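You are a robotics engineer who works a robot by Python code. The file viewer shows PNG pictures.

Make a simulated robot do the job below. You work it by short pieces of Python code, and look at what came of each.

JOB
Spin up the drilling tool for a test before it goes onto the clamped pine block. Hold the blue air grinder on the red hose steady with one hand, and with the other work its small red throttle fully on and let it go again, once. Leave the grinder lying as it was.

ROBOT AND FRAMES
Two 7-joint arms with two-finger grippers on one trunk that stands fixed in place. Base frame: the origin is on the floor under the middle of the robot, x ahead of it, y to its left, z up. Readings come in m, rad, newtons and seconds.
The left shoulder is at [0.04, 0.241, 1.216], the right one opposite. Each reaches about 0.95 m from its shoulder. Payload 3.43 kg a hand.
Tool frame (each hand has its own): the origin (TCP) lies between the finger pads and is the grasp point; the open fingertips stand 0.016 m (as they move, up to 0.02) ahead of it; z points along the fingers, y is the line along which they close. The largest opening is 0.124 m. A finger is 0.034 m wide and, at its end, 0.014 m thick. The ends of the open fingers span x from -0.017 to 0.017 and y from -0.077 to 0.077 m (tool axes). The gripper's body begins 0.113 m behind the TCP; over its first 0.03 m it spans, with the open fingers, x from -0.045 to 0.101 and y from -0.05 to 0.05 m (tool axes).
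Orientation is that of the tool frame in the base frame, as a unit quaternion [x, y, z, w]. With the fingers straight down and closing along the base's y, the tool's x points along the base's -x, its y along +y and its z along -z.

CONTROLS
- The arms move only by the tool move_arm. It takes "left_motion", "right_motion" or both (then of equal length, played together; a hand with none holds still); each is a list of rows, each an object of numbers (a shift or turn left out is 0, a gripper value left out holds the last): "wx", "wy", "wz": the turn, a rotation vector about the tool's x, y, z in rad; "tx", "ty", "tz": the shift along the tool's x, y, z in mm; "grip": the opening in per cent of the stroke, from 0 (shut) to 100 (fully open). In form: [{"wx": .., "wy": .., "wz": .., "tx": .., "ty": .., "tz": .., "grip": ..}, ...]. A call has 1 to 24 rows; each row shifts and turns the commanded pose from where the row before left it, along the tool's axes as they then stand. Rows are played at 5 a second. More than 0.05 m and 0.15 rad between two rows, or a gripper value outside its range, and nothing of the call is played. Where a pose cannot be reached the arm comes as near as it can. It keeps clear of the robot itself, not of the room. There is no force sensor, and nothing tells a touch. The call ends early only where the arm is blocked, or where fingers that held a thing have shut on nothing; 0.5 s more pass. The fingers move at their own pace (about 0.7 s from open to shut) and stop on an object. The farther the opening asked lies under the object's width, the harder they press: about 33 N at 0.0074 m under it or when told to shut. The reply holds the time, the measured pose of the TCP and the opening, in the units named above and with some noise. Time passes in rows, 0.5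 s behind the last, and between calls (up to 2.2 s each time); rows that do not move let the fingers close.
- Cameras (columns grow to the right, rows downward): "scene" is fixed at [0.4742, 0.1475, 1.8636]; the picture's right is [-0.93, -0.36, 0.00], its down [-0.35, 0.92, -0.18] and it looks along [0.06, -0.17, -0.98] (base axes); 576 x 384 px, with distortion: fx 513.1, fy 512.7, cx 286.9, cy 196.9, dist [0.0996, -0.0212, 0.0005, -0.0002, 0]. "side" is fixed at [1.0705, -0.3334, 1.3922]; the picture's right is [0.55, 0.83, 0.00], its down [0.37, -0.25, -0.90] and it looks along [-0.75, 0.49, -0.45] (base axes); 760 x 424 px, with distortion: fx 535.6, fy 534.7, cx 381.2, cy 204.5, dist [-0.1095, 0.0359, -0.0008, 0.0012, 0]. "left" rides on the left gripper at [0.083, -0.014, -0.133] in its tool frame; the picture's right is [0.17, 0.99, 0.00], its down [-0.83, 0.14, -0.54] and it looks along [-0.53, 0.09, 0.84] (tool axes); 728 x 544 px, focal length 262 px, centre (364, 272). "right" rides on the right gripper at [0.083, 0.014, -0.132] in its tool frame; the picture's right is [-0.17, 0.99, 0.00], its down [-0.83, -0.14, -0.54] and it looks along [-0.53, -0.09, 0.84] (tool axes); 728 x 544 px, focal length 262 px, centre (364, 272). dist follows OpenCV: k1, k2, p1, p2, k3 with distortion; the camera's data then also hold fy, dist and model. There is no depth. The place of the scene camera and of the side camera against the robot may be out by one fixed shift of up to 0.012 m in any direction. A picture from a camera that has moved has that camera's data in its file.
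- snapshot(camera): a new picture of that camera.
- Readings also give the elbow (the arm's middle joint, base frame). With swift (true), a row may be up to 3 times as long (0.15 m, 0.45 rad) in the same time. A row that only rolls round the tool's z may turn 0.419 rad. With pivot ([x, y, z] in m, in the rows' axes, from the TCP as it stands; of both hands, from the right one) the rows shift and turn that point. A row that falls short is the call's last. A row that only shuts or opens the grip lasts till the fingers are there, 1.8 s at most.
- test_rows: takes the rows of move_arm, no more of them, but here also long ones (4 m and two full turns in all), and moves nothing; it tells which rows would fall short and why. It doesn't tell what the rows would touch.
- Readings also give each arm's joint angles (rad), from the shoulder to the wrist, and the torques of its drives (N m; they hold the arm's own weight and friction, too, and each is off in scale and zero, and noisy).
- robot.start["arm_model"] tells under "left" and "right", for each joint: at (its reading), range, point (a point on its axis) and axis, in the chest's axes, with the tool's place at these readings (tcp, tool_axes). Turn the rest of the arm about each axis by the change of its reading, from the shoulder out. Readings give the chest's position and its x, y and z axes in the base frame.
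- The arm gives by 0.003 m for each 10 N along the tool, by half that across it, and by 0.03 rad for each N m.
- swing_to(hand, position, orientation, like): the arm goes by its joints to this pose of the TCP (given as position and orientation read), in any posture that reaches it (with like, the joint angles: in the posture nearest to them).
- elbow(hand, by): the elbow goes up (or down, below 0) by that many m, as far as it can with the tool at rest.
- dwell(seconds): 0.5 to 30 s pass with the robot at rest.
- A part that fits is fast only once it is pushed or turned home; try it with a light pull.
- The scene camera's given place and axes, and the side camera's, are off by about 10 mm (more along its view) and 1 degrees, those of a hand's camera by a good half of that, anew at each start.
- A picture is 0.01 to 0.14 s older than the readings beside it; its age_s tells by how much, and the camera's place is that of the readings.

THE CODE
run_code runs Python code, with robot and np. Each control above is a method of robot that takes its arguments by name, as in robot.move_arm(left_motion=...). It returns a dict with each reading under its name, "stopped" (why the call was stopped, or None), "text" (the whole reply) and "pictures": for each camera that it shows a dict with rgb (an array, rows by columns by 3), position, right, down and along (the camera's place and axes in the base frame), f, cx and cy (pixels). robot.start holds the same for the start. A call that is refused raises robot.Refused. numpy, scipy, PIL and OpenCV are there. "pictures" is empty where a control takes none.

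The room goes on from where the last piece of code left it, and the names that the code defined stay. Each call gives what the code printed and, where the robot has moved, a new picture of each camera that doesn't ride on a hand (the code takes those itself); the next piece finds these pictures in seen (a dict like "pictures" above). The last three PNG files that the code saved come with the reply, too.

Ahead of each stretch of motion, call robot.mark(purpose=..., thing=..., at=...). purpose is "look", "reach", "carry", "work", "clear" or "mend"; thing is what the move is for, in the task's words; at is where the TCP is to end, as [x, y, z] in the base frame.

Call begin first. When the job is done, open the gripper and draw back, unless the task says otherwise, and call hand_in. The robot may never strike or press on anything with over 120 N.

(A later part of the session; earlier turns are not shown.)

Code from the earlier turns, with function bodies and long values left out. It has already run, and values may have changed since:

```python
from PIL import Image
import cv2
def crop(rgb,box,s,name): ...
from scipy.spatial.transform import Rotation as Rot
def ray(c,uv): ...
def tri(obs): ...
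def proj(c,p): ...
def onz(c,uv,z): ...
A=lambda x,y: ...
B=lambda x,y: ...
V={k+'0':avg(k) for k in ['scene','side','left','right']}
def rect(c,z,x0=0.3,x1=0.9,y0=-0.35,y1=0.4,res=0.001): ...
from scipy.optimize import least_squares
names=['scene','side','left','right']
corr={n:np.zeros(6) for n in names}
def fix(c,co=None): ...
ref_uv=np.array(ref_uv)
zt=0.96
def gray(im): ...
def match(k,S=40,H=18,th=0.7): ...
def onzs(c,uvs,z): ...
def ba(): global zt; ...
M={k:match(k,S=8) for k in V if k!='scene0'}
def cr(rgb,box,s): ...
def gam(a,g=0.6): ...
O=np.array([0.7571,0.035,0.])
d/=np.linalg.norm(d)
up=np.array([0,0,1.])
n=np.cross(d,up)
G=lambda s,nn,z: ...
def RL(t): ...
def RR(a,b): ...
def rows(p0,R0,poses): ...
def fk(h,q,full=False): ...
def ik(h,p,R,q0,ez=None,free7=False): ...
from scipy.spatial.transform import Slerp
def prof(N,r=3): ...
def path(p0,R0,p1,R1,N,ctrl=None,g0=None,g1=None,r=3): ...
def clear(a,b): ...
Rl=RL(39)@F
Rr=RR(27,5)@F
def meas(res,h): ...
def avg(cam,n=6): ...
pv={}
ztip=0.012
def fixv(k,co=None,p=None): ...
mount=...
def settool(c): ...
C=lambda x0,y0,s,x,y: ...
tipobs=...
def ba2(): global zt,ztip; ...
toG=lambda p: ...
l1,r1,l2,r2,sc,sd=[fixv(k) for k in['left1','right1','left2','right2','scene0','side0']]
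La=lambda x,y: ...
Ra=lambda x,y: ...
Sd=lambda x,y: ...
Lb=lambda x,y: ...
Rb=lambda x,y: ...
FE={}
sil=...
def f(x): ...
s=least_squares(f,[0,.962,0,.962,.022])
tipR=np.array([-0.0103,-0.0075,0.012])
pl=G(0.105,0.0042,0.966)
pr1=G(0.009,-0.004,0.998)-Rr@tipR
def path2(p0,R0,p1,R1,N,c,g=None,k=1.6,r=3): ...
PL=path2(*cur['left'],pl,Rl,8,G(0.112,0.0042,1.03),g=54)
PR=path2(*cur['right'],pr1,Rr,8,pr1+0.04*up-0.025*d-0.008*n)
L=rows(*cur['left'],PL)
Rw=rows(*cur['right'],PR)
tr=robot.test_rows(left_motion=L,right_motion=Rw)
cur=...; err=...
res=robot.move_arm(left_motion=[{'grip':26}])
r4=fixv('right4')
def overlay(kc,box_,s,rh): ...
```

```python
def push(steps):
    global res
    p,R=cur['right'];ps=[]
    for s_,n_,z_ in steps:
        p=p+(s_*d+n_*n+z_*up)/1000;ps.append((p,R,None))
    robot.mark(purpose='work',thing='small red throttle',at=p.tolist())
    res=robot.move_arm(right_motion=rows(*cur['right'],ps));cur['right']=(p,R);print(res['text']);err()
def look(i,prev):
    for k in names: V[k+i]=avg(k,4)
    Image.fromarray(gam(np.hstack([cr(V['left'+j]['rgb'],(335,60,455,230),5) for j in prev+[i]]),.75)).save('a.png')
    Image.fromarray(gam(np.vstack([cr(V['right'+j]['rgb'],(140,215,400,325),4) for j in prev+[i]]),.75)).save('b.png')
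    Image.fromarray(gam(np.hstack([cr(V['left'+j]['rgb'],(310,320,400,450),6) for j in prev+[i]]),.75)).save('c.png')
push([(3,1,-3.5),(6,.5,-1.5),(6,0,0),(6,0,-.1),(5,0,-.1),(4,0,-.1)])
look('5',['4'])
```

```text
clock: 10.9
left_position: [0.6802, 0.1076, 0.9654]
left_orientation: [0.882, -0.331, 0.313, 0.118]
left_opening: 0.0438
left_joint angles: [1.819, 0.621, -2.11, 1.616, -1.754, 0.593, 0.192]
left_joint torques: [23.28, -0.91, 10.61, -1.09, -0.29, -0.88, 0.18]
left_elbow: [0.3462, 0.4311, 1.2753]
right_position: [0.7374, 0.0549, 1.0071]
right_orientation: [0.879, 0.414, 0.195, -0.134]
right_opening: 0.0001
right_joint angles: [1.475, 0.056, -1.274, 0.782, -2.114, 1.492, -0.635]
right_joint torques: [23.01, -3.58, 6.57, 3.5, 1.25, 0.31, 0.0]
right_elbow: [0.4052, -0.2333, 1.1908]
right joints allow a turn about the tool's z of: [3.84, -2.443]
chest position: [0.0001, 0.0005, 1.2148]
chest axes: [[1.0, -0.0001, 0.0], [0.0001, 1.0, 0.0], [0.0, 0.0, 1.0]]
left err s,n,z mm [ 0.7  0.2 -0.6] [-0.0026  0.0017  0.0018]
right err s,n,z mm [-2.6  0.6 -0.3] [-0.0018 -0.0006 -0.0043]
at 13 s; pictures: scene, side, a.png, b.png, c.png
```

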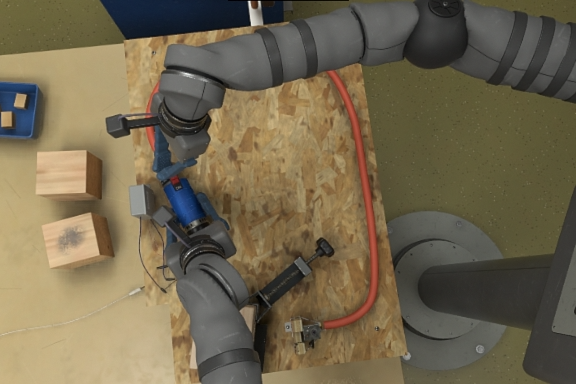

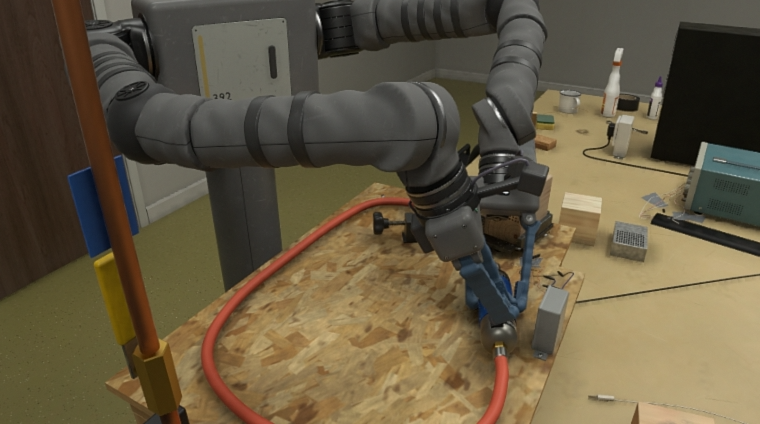

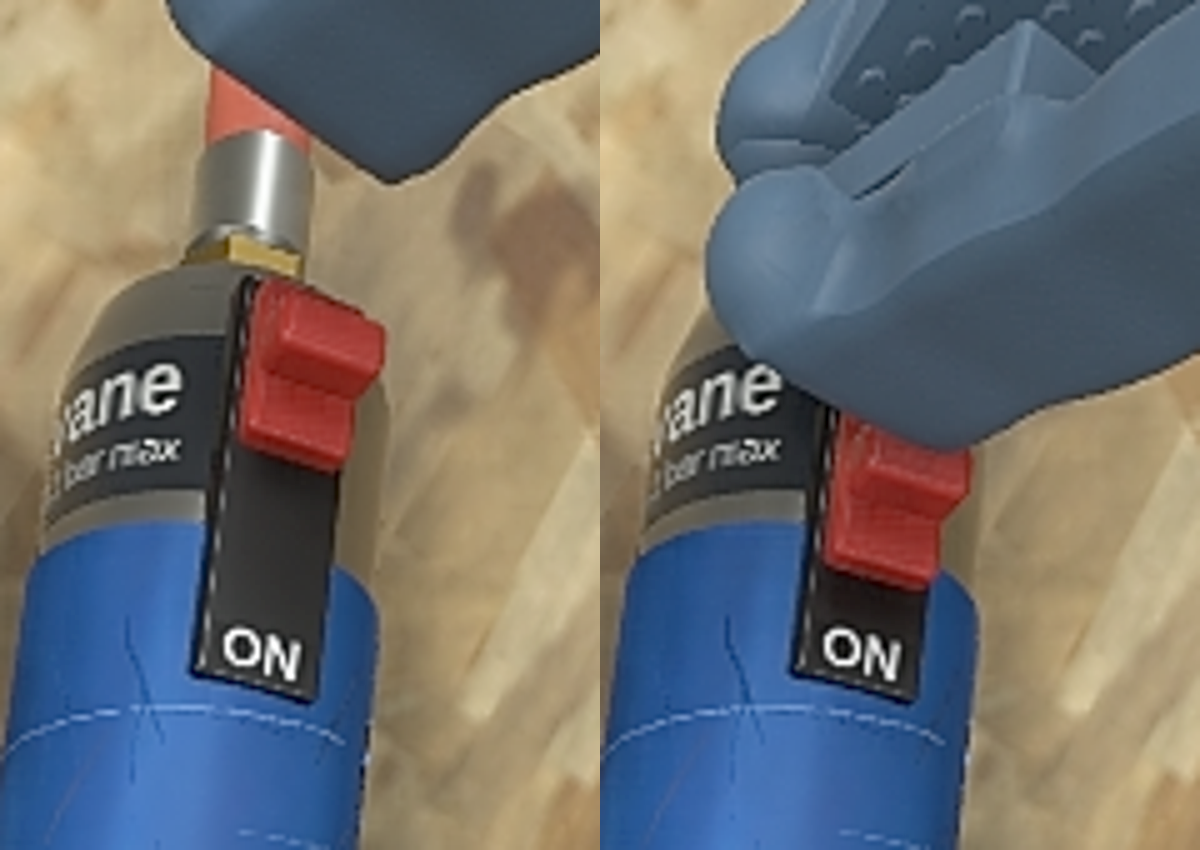

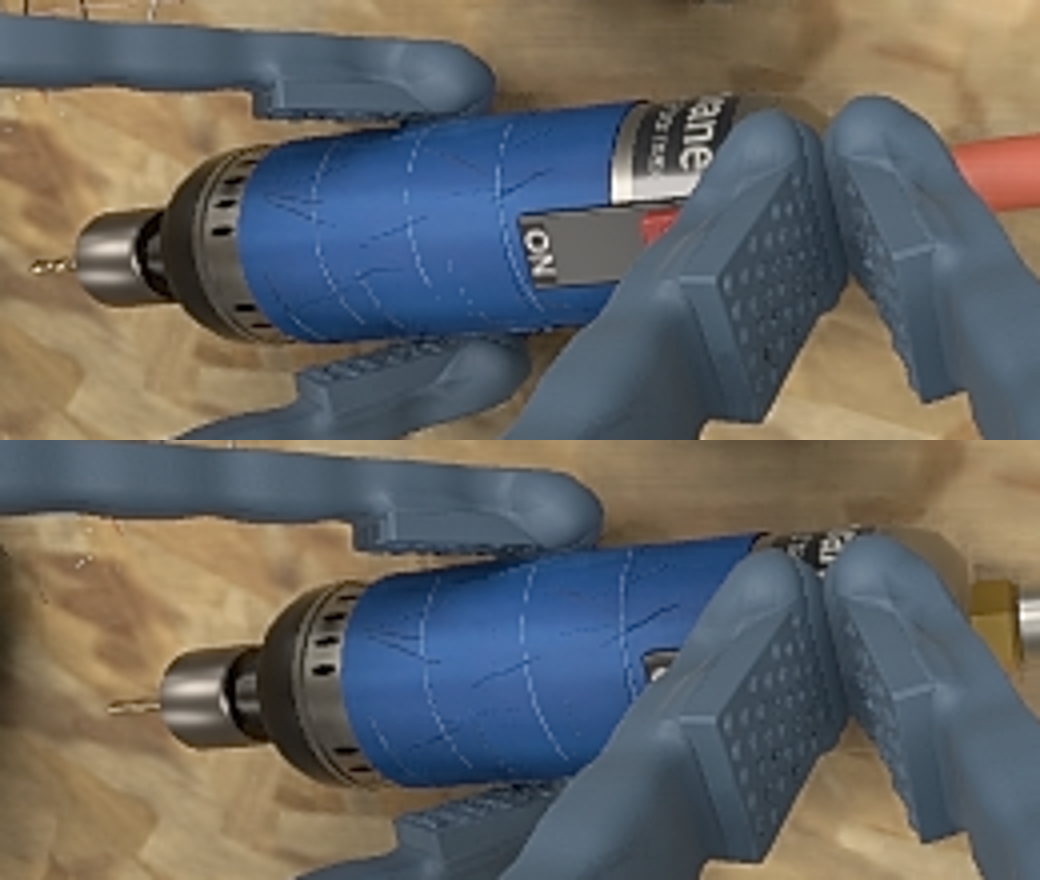

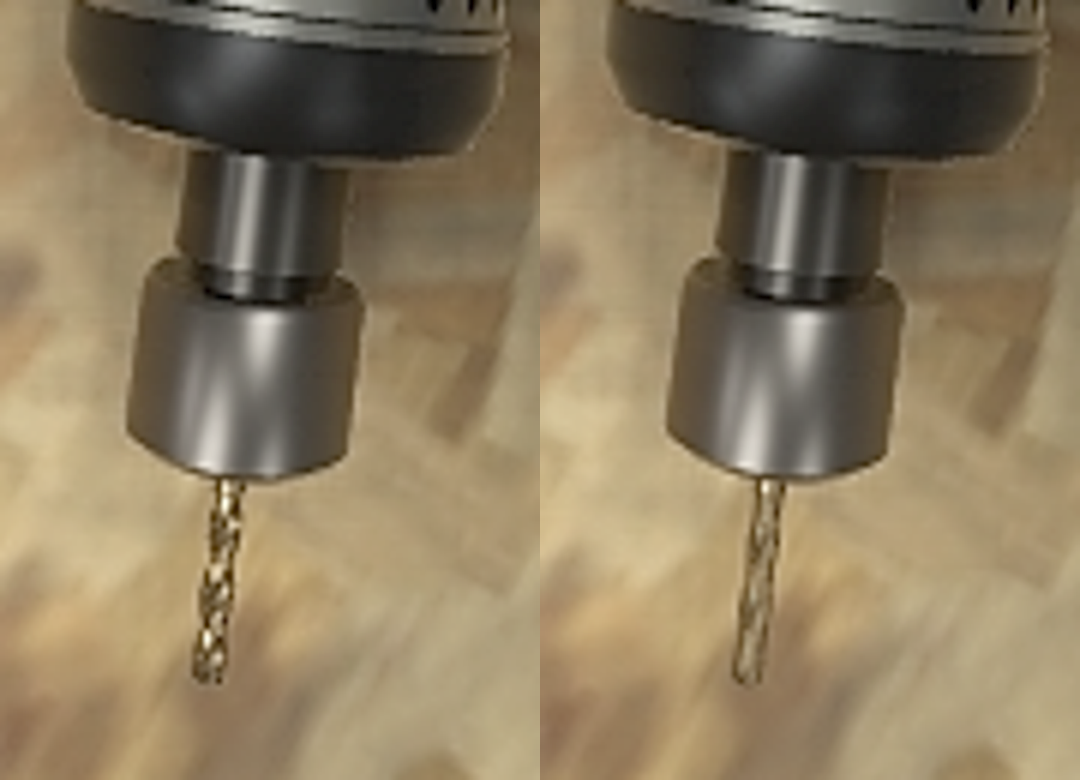

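```python
def slide(k):
    im=V[k]['rgb'].astype(float);c=fixv('left4')
    ss=np.arange(0.03,0.07,0.0001);pr=[]
    for nn in(-.003,-.001,.001):
        uv=proj(c,np.array([G(s_,nn,0.9845) for s_ in ss])).astype(np.float32)
        pr.append(cv2.remap((im[...,0]-im[...,1]).astype(np.float32),uv[None,:,0],uv[None,:,1],cv2.INTER_LINEAR)[0])
    pr=np.mean(pr,0);return round(ss[np.where(pr>pr.max()*0.35)[0][-1]]*1000,1)
print(slide('left4'),slide('left5'))
push([(2.5,0,0)])
look('6',['5']);print(slide('left6'))
```

```text
41.0 55.1
clock: 14.2
left_position: [0.6786, 0.1066, 0.9656]
left_orientation: [0.881, -0.334, 0.312, 0.12]
left_opening: 0.0438
left_joint angles: [1.82, 0.623, -2.11, 1.618, -1.751, 0.595, 0.187]
left_joint torques: [24.23, -1.3, 10.8, -1.75, -0.3, -1.14, 0.15]
left_elbow: [0.3447, 0.434, 1.2751]
right_position: [0.7348, 0.055, 1.0083]
right_orientation: [0.879, 0.414, 0.196, -0.133]
right_opening: 0.0001
right_joint angles: [1.475, 0.061, -1.276, 0.798, -2.117, 1.491, -0.621]
right_joint torques: [22.37, -5.24, 6.73, 4.23, 1.84, 0.87, -0.07]
right_elbow: [0.4087, -0.2352, 1.1881]
right joints allow a turn about the tool's z of: [3.84, -2.443]
chest position: [0.0002, 0.0005, 1.2148]
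chest axes: [[1.0, 0.0, -0.0001], [0.0, 1.0, 0.0001], [0.0001, -0.0001, 1.0]]
left err s,n,z mm [ 1.2 -1.6 -0.4] [-0.0089  0.0012  0.0062]
right err s,n,z mm [-3.  -1.1  0.9] [-0.0044  0.0003 -0.005 ]
55.1
at 17 s; pictures: scene, side, a.png, b.png, c.png
```

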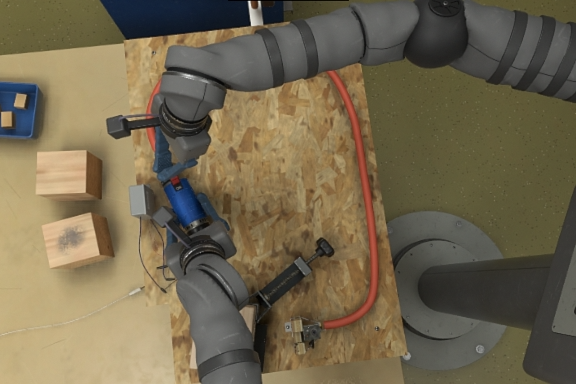

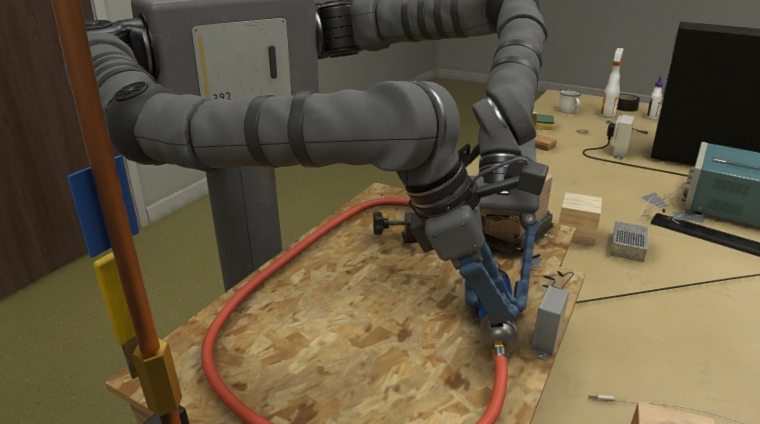

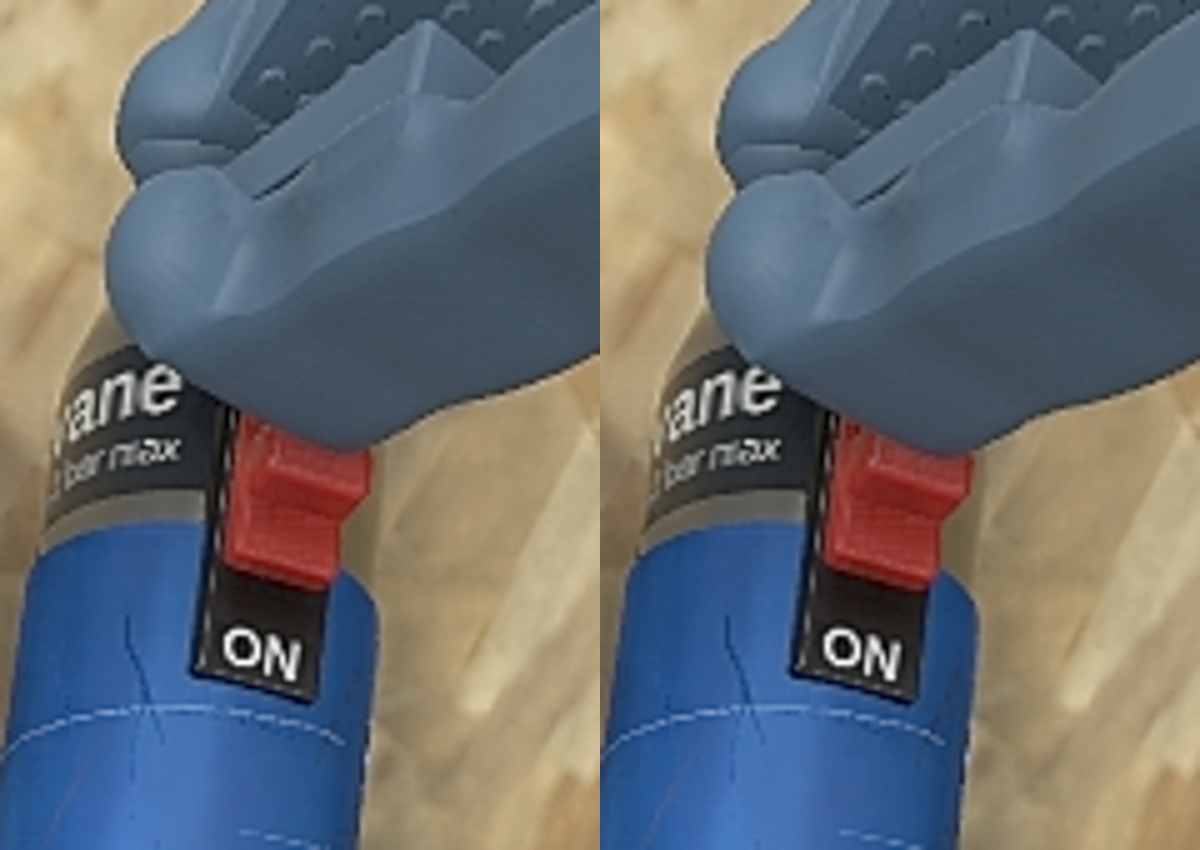

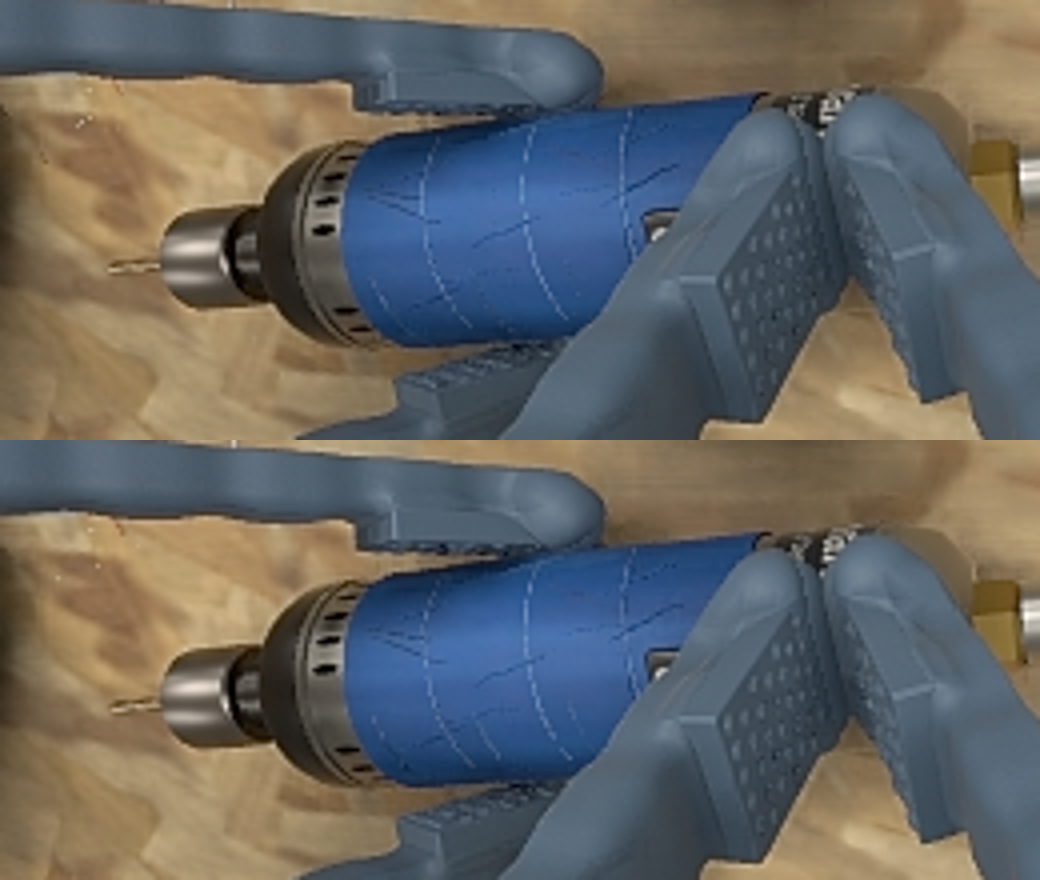

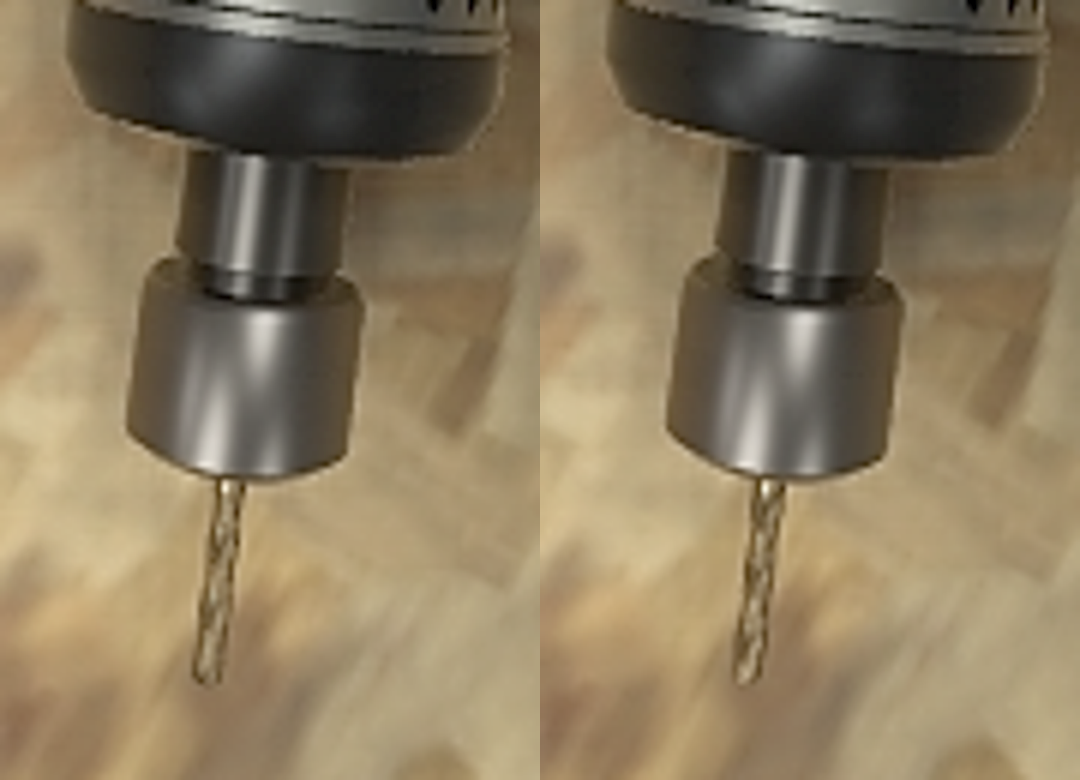

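```python
p,R=cur['right'];ps=[]
for (s_,n_,z_),g in [((-6,0,0),None),((-9,0,0),None),((-9,0,1),None),((-8,-5,10),None),((-6,-15,22),None),((-4,-25,28),None),((-2,-30,26),100),((0,-25,18),100),((0,-12,8),100)]:
    p=p+(s_*d+n_*n+z_*up)/1000;ps.append((p,R,g))
Rw=rows(*cur['right'],ps);tr=robot.test_rows(right_motion=Rw);print(tr['text'],p)
q,e=ik('right',p,R,np.array(res['right_joint angles']));print(fk('right',q,True)[2])
if 'every row' in tr['text']:
    robot.mark(purpose='clear',thing='small red throttle',at=p.tolist())
    res=robot.move_arm(right_motion=Rw);cur['right']=(p,R);print(res['text']);err()
    look('7',['4']);print(slide('left7'))
```

```text
every row is in reach [ 0.693  -0.0556  1.1204]
[[ 0.04   -0.1684  1.2155]
 [ 0.04   -0.2413  1.2155]
 [ 0.1414 -0.2834  1.219 ]
 [ 0.3891 -0.3544  1.2373]
 [ 0.4835 -0.3046  1.2676]
 [ 0.6363 -0.1533  1.3379]
 [ 0.6491 -0.1314  1.2891]]
clock: 21.0
left_position: [0.6807, 0.1063, 0.9662]
left_orientation: [0.882, -0.331, 0.313, 0.12]
left_opening: 0.0438
left_joint angles: [1.819, 0.621, -2.11, 1.616, -1.752, 0.595, 0.19]
left_joint torques: [24.28, -0.83, 10.61, -1.16, -0.36, -0.99, 0.18]
left_elbow: [0.3495, 0.4312, 1.2792]
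right_position: [0.6923, -0.0549, 1.122]
right_orientation: [0.88, 0.411, 0.199, -0.134]
right_opening: 0.124
right_joint angles: [1.593, 0.394, -1.232, 1.196, -2.093, 1.719, -0.602]
right_joint torques: [22.27, 0.1, 8.98, 0.84, 0.05, -0.46, -0.09]
right_elbow: [0.3877, -0.3567, 1.236]
right joints allow a turn about the tool's z of: [3.84, -2.443]
chest position: [-0.0, 0.0006, 1.2148]
chest axes: [[1.0, 0.0001, 0.0001], [-0.0001, 1.0, 0.0], [-0.0001, 0.0, 1.0]]
left err s,n,z mm [-0.6 -0.5  0.2] [-0.0062  0.003   0.0005]
right err s,n,z mm [1.  0.1 1.6] [-0.0065  0.0068  0.0007]
54.8
at 23 s; pictures: scene, side, a.png, b.png, c.png
```

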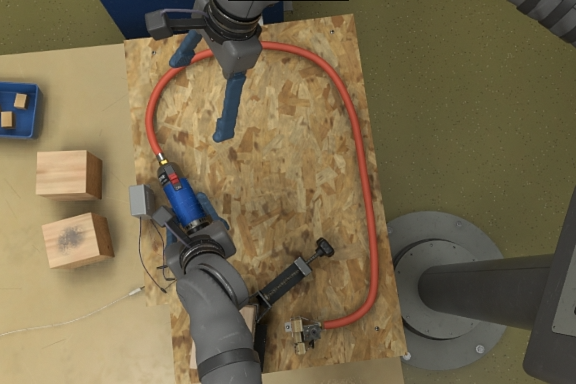

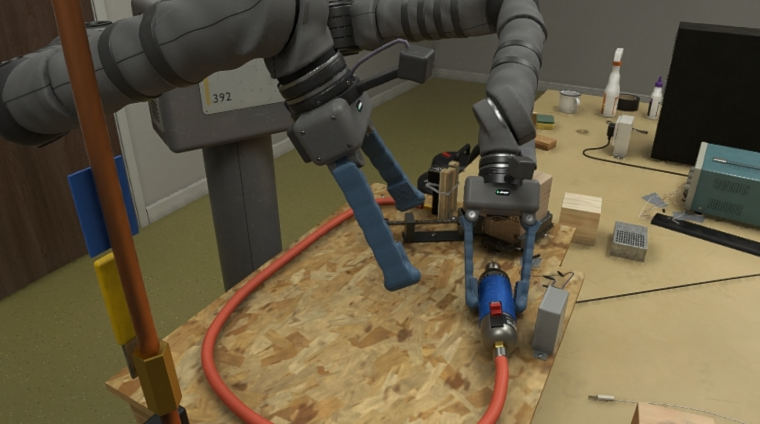

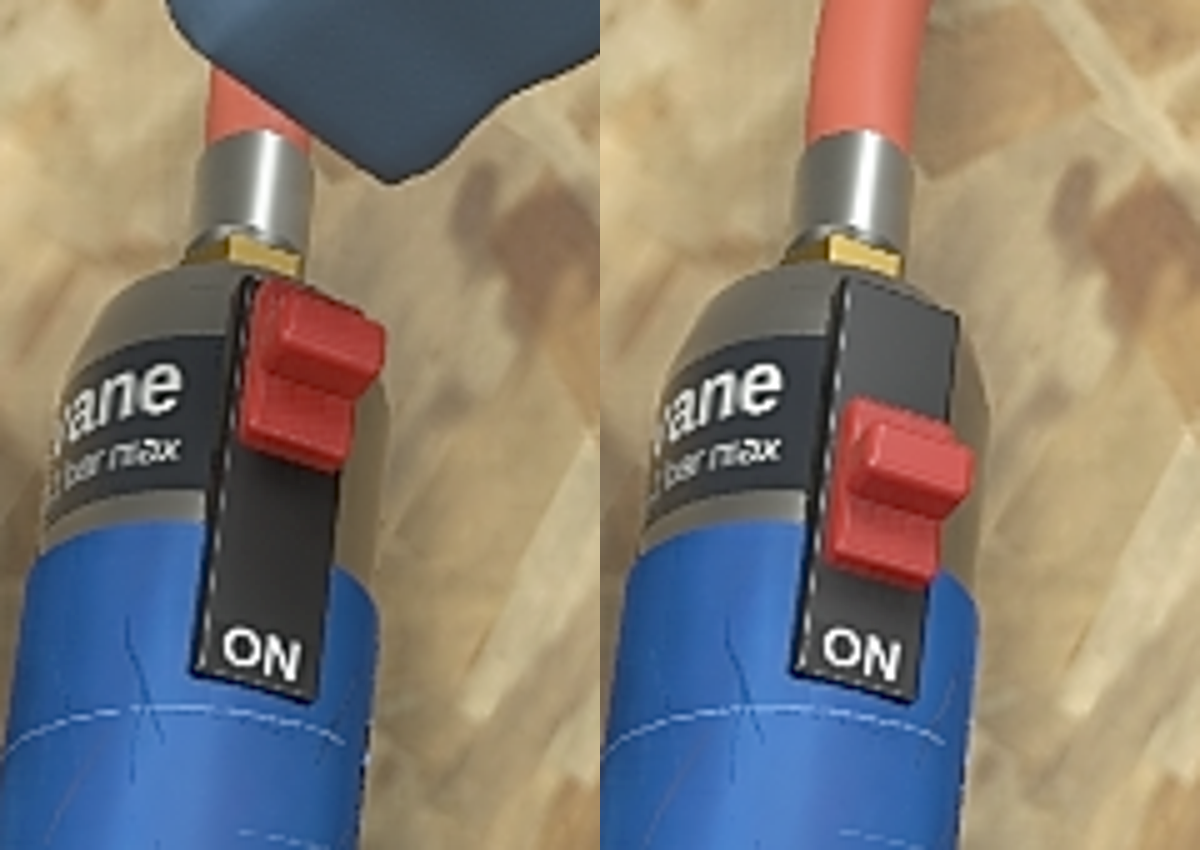

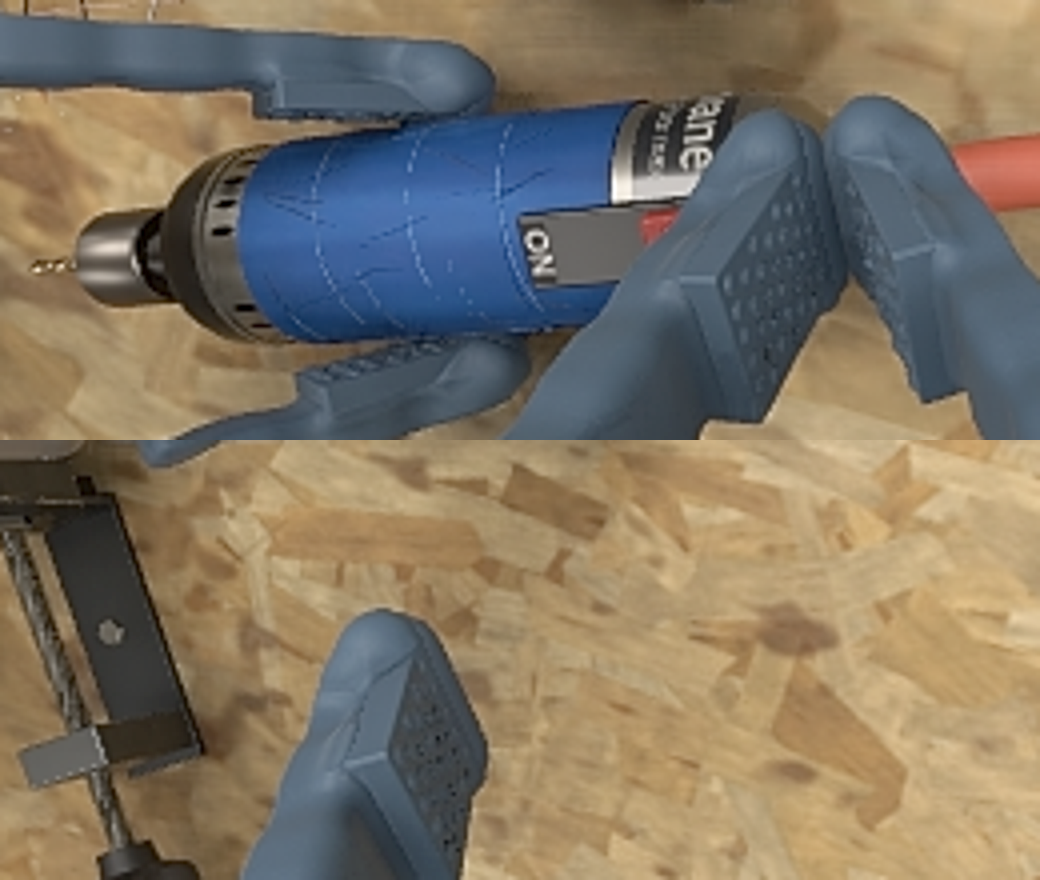

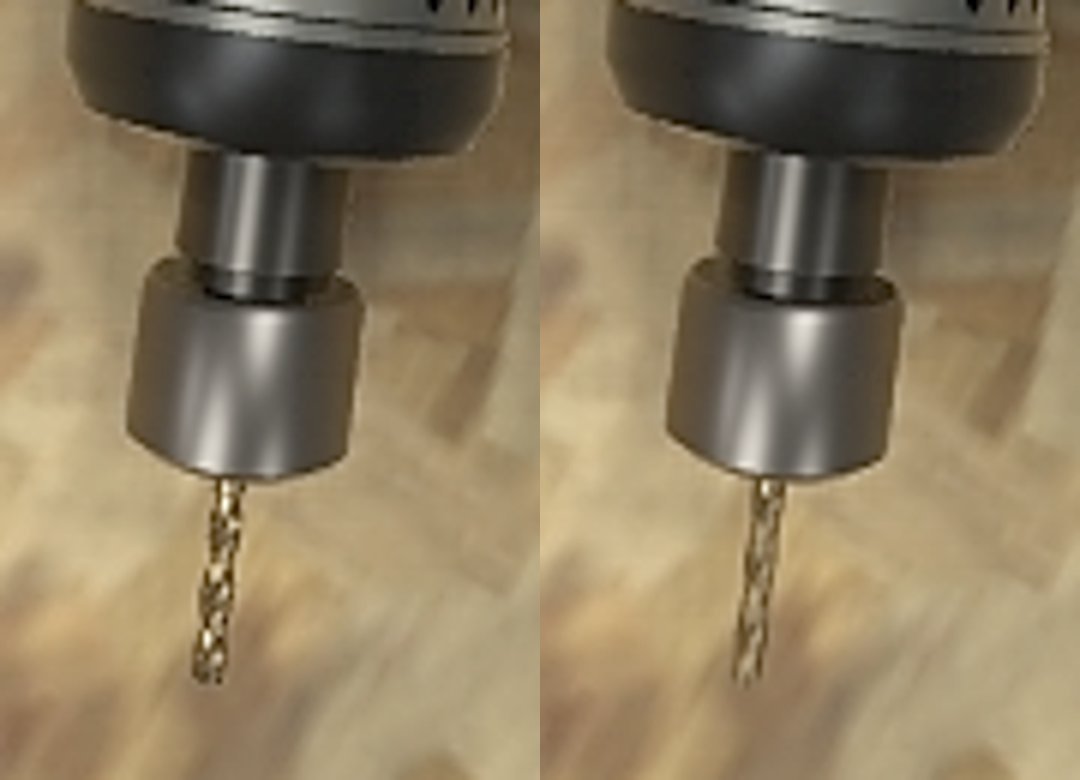

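```python
tip2=np.array([-0.0103,-0.0275,0.013])
pb=G(0.0625,-0.0028,0.9955)-Rr@tip2
print(toG(pb),clear((pl,Rl),(pb,Rr)))
p0=cur['right'][0];c=pb+0.065*up-0.01*n
ps=[((1-t)**2*p0+2*t*(1-t)*c+t*t*pb,Rr,32) for t in prof(8,3)]
print([round(clear((pl,Rl),x),3) for x in ps])
Rw=rows(*cur['right'],ps);tr=robot.test_rows(right_motion=Rw+rows(pb,Rr,[(pb-0.027*d,Rr,None)]));print(tr['text'])
if 'every row' in tr['text']:
    robot.mark(purpose='reach',thing='small red throttle',at=pb.tolist())
    res=robot.move_arm(right_motion=Rw);cur['right']=(pb,Rr);print(res['text']);err()
    for k in names: V[k+'8']=avg(k,4)
    Image.fromarray(gam(cr(V['left8']['rgb'],(300,0,540,260),4),.75)).save('a.png')
    Image.fromarray(gam(cr(V['right8']['rgb'],(230,200,440,340),6),.75)).save('b.png')
    Image.fromarray(gam(np.hstack([cr(V['side'+j]['rgb'],(465,270,545,350),9) for j in '58']),.75)).save('c.png')
```

```text
[0.034  0.0016 1.0096] 0.02373691621122321
[np.float64(0.141), np.float64(0.122), np.float64(0.095), np.float64(0.072), np.float64(0.051), np.float64(0.033), np.float64(0.025), np.float64(0.024)]
every row is in reach
clock: 27.6
left_position: [0.6808, 0.1061, 0.9662]
left_orientation: [0.883, -0.33, 0.313, 0.119]
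left_opening: 0.0438
left_joint angles: [1.819, 0.621, -2.11, 1.614, -1.752, 0.595, 0.192]
left_joint torques: [24.06, -1.53, 10.23, -1.28, -0.32, -0.68, 0.06]
left_elbow: [0.3485, 0.4335, 1.2774]
right_position: [0.7326, 0.0584, 1.0094]
right_orientation: [0.88, 0.412, 0.197, -0.133]
right_opening: 0.0398
right_joint angles: [1.475, 0.061, -1.278, 0.815, -2.122, 1.492, -0.606]
right_joint torques: [23.87, 0.41, 6.76, 2.13, 0.04, -0.43, -0.04]
right_elbow: [0.4086, -0.2347, 1.1889]
right joints allow a turn about the tool's z of: [3.84, -2.443]
chest position: [0.0001, 0.0006, 1.2148]
chest axes: [[1.0, 0.0, 0.0], [0.0, 1.0, 0.0], [0.0, 0.0, 1.0]]
left err s,n,z mm [-0.8 -0.6  0.2] [-0.0035  0.002  -0.0013]
right err s,n,z mm [-0.1  0.  -0.2] [-0.0062  0.0022 -0.0009]
at 30 s; pictures: scene, side, a.png, b.png, c.png
```

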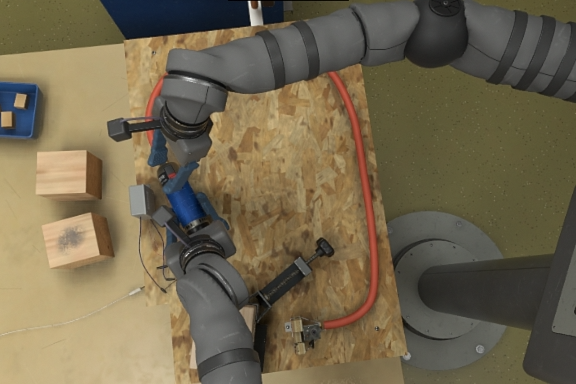

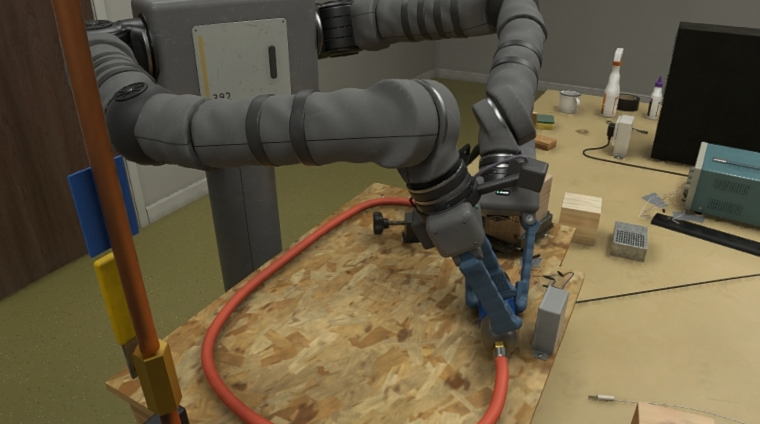

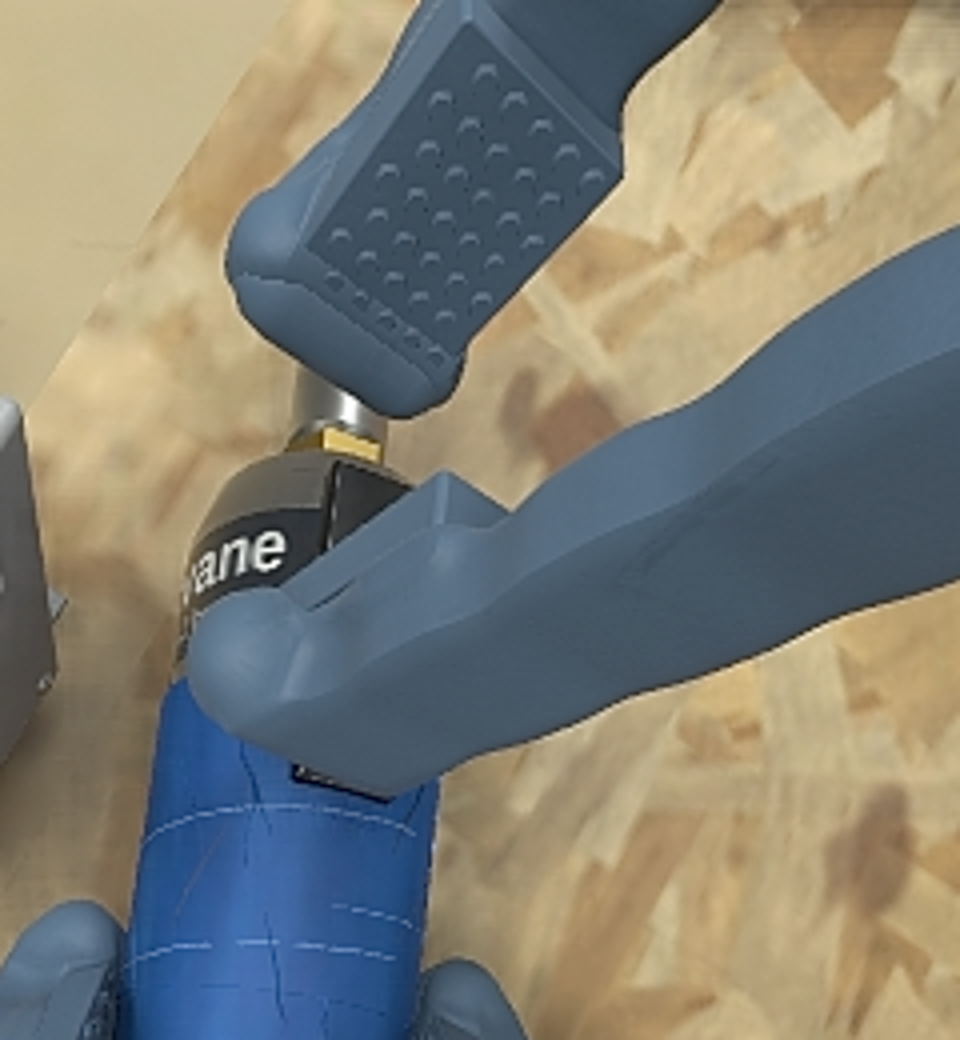

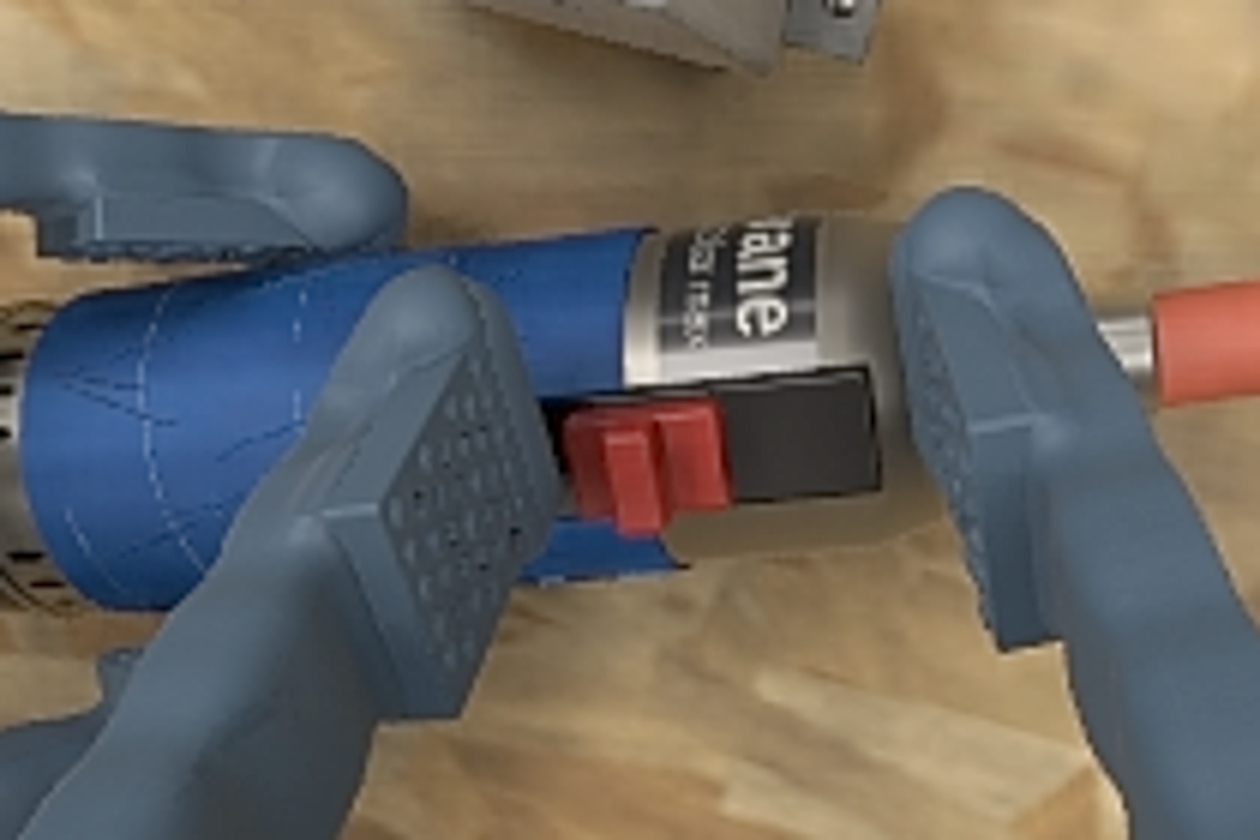

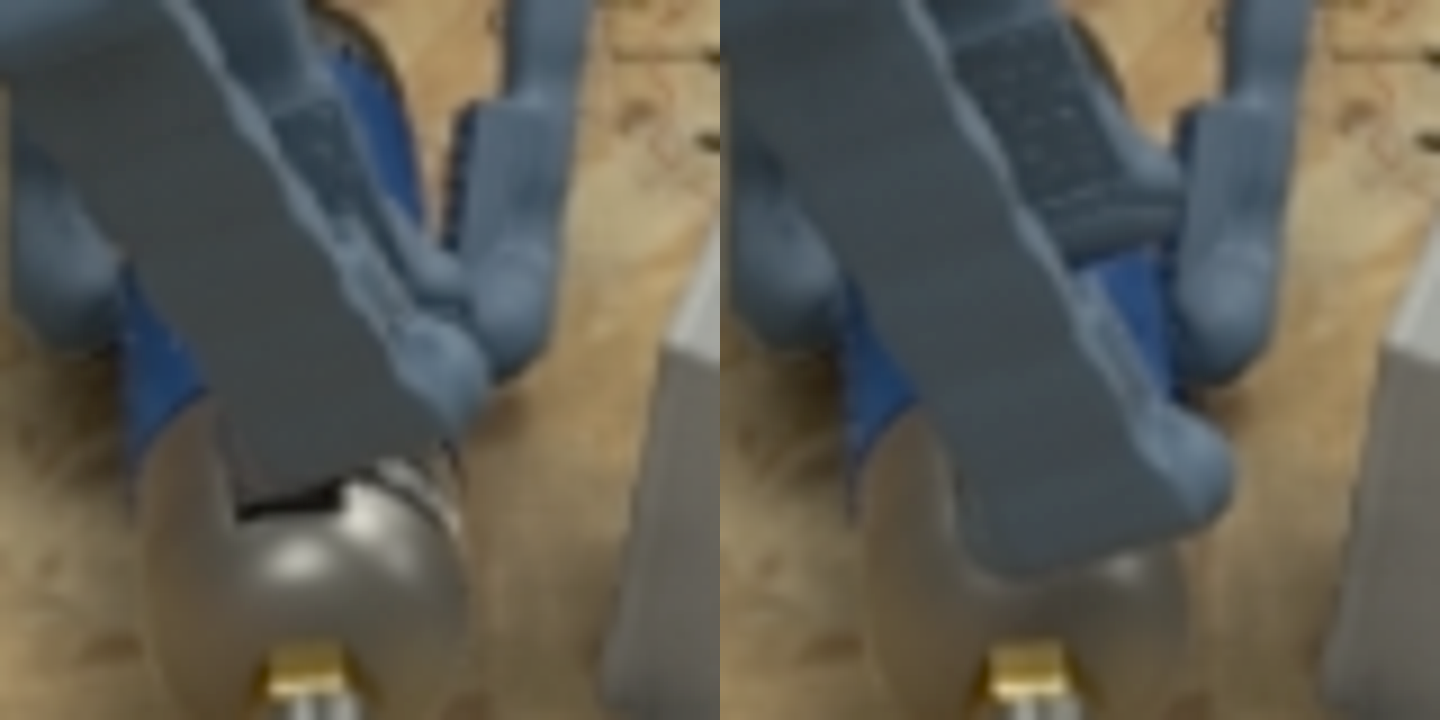

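```python
push([(-4,-.5,-1.0),(-6,0,0),(-6,0,0),(-4.5,0,0),(-3,0,0)])
for k in names: V[k+'9']=avg(k,4)
Image.fromarray(gam(np.hstack([cr(V['left'+j]['rgb'],(335,60,455,230),5) for j in '49']),.75)).save('a.png')
Image.fromarray(gam(cr(V['right9']['rgb'],(230,200,440,340),6),.75)).save('b.png')
Image.fromarray(gam(np.hstack([cr(V['left'+j]['rgb'],(310,320,400,450),6) for j in '489']),.75)).save('c.png')
```

```text
clock: 31.6
left_position: [0.6812, 0.1072, 0.9653]
left_orientation: [0.883, -0.329, 0.313, 0.12]
left_opening: 0.0438
left_joint angles: [1.817, 0.62, -2.108, 1.613, -1.751, 0.593, 0.194]
left_joint torques: [23.36, -1.16, 9.64, -0.51, -0.3, -0.43, 0.09]
left_elbow: [0.3492, 0.4309, 1.276]
right_position: [0.7484, 0.0449, 1.0103]
right_orientation: [0.879, 0.413, 0.194, -0.137]
right_opening: 0.0403
right_joint angles: [1.491, 0.03, -1.267, 0.681, -2.086, 1.497, -0.712]
right_joint torques: [24.95, 2.25, 5.58, -0.36, -1.18, -1.2, -0.17]
right_elbow: [0.4097, -0.2219, 1.1946]
right joints allow a turn about the tool's z of: [3.84, -2.269]
chest position: [-0.0001, 0.0007, 1.2148]
chest axes: [[1.0, 0.0, 0.0002], [0.0, 1.0, -0.0001], [-0.0002, 0.0001, 1.0]]
left err s,n,z mm [-0.4  0.5 -0.7] [-0.0047  0.0029 -0.0037]
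right err s,n,z mm [2.6 0.7 1.7] [ 0.0039  0.0003 -0.0011]
at 34 s; pictures: scene, side, a.png, b.png, c.png
```

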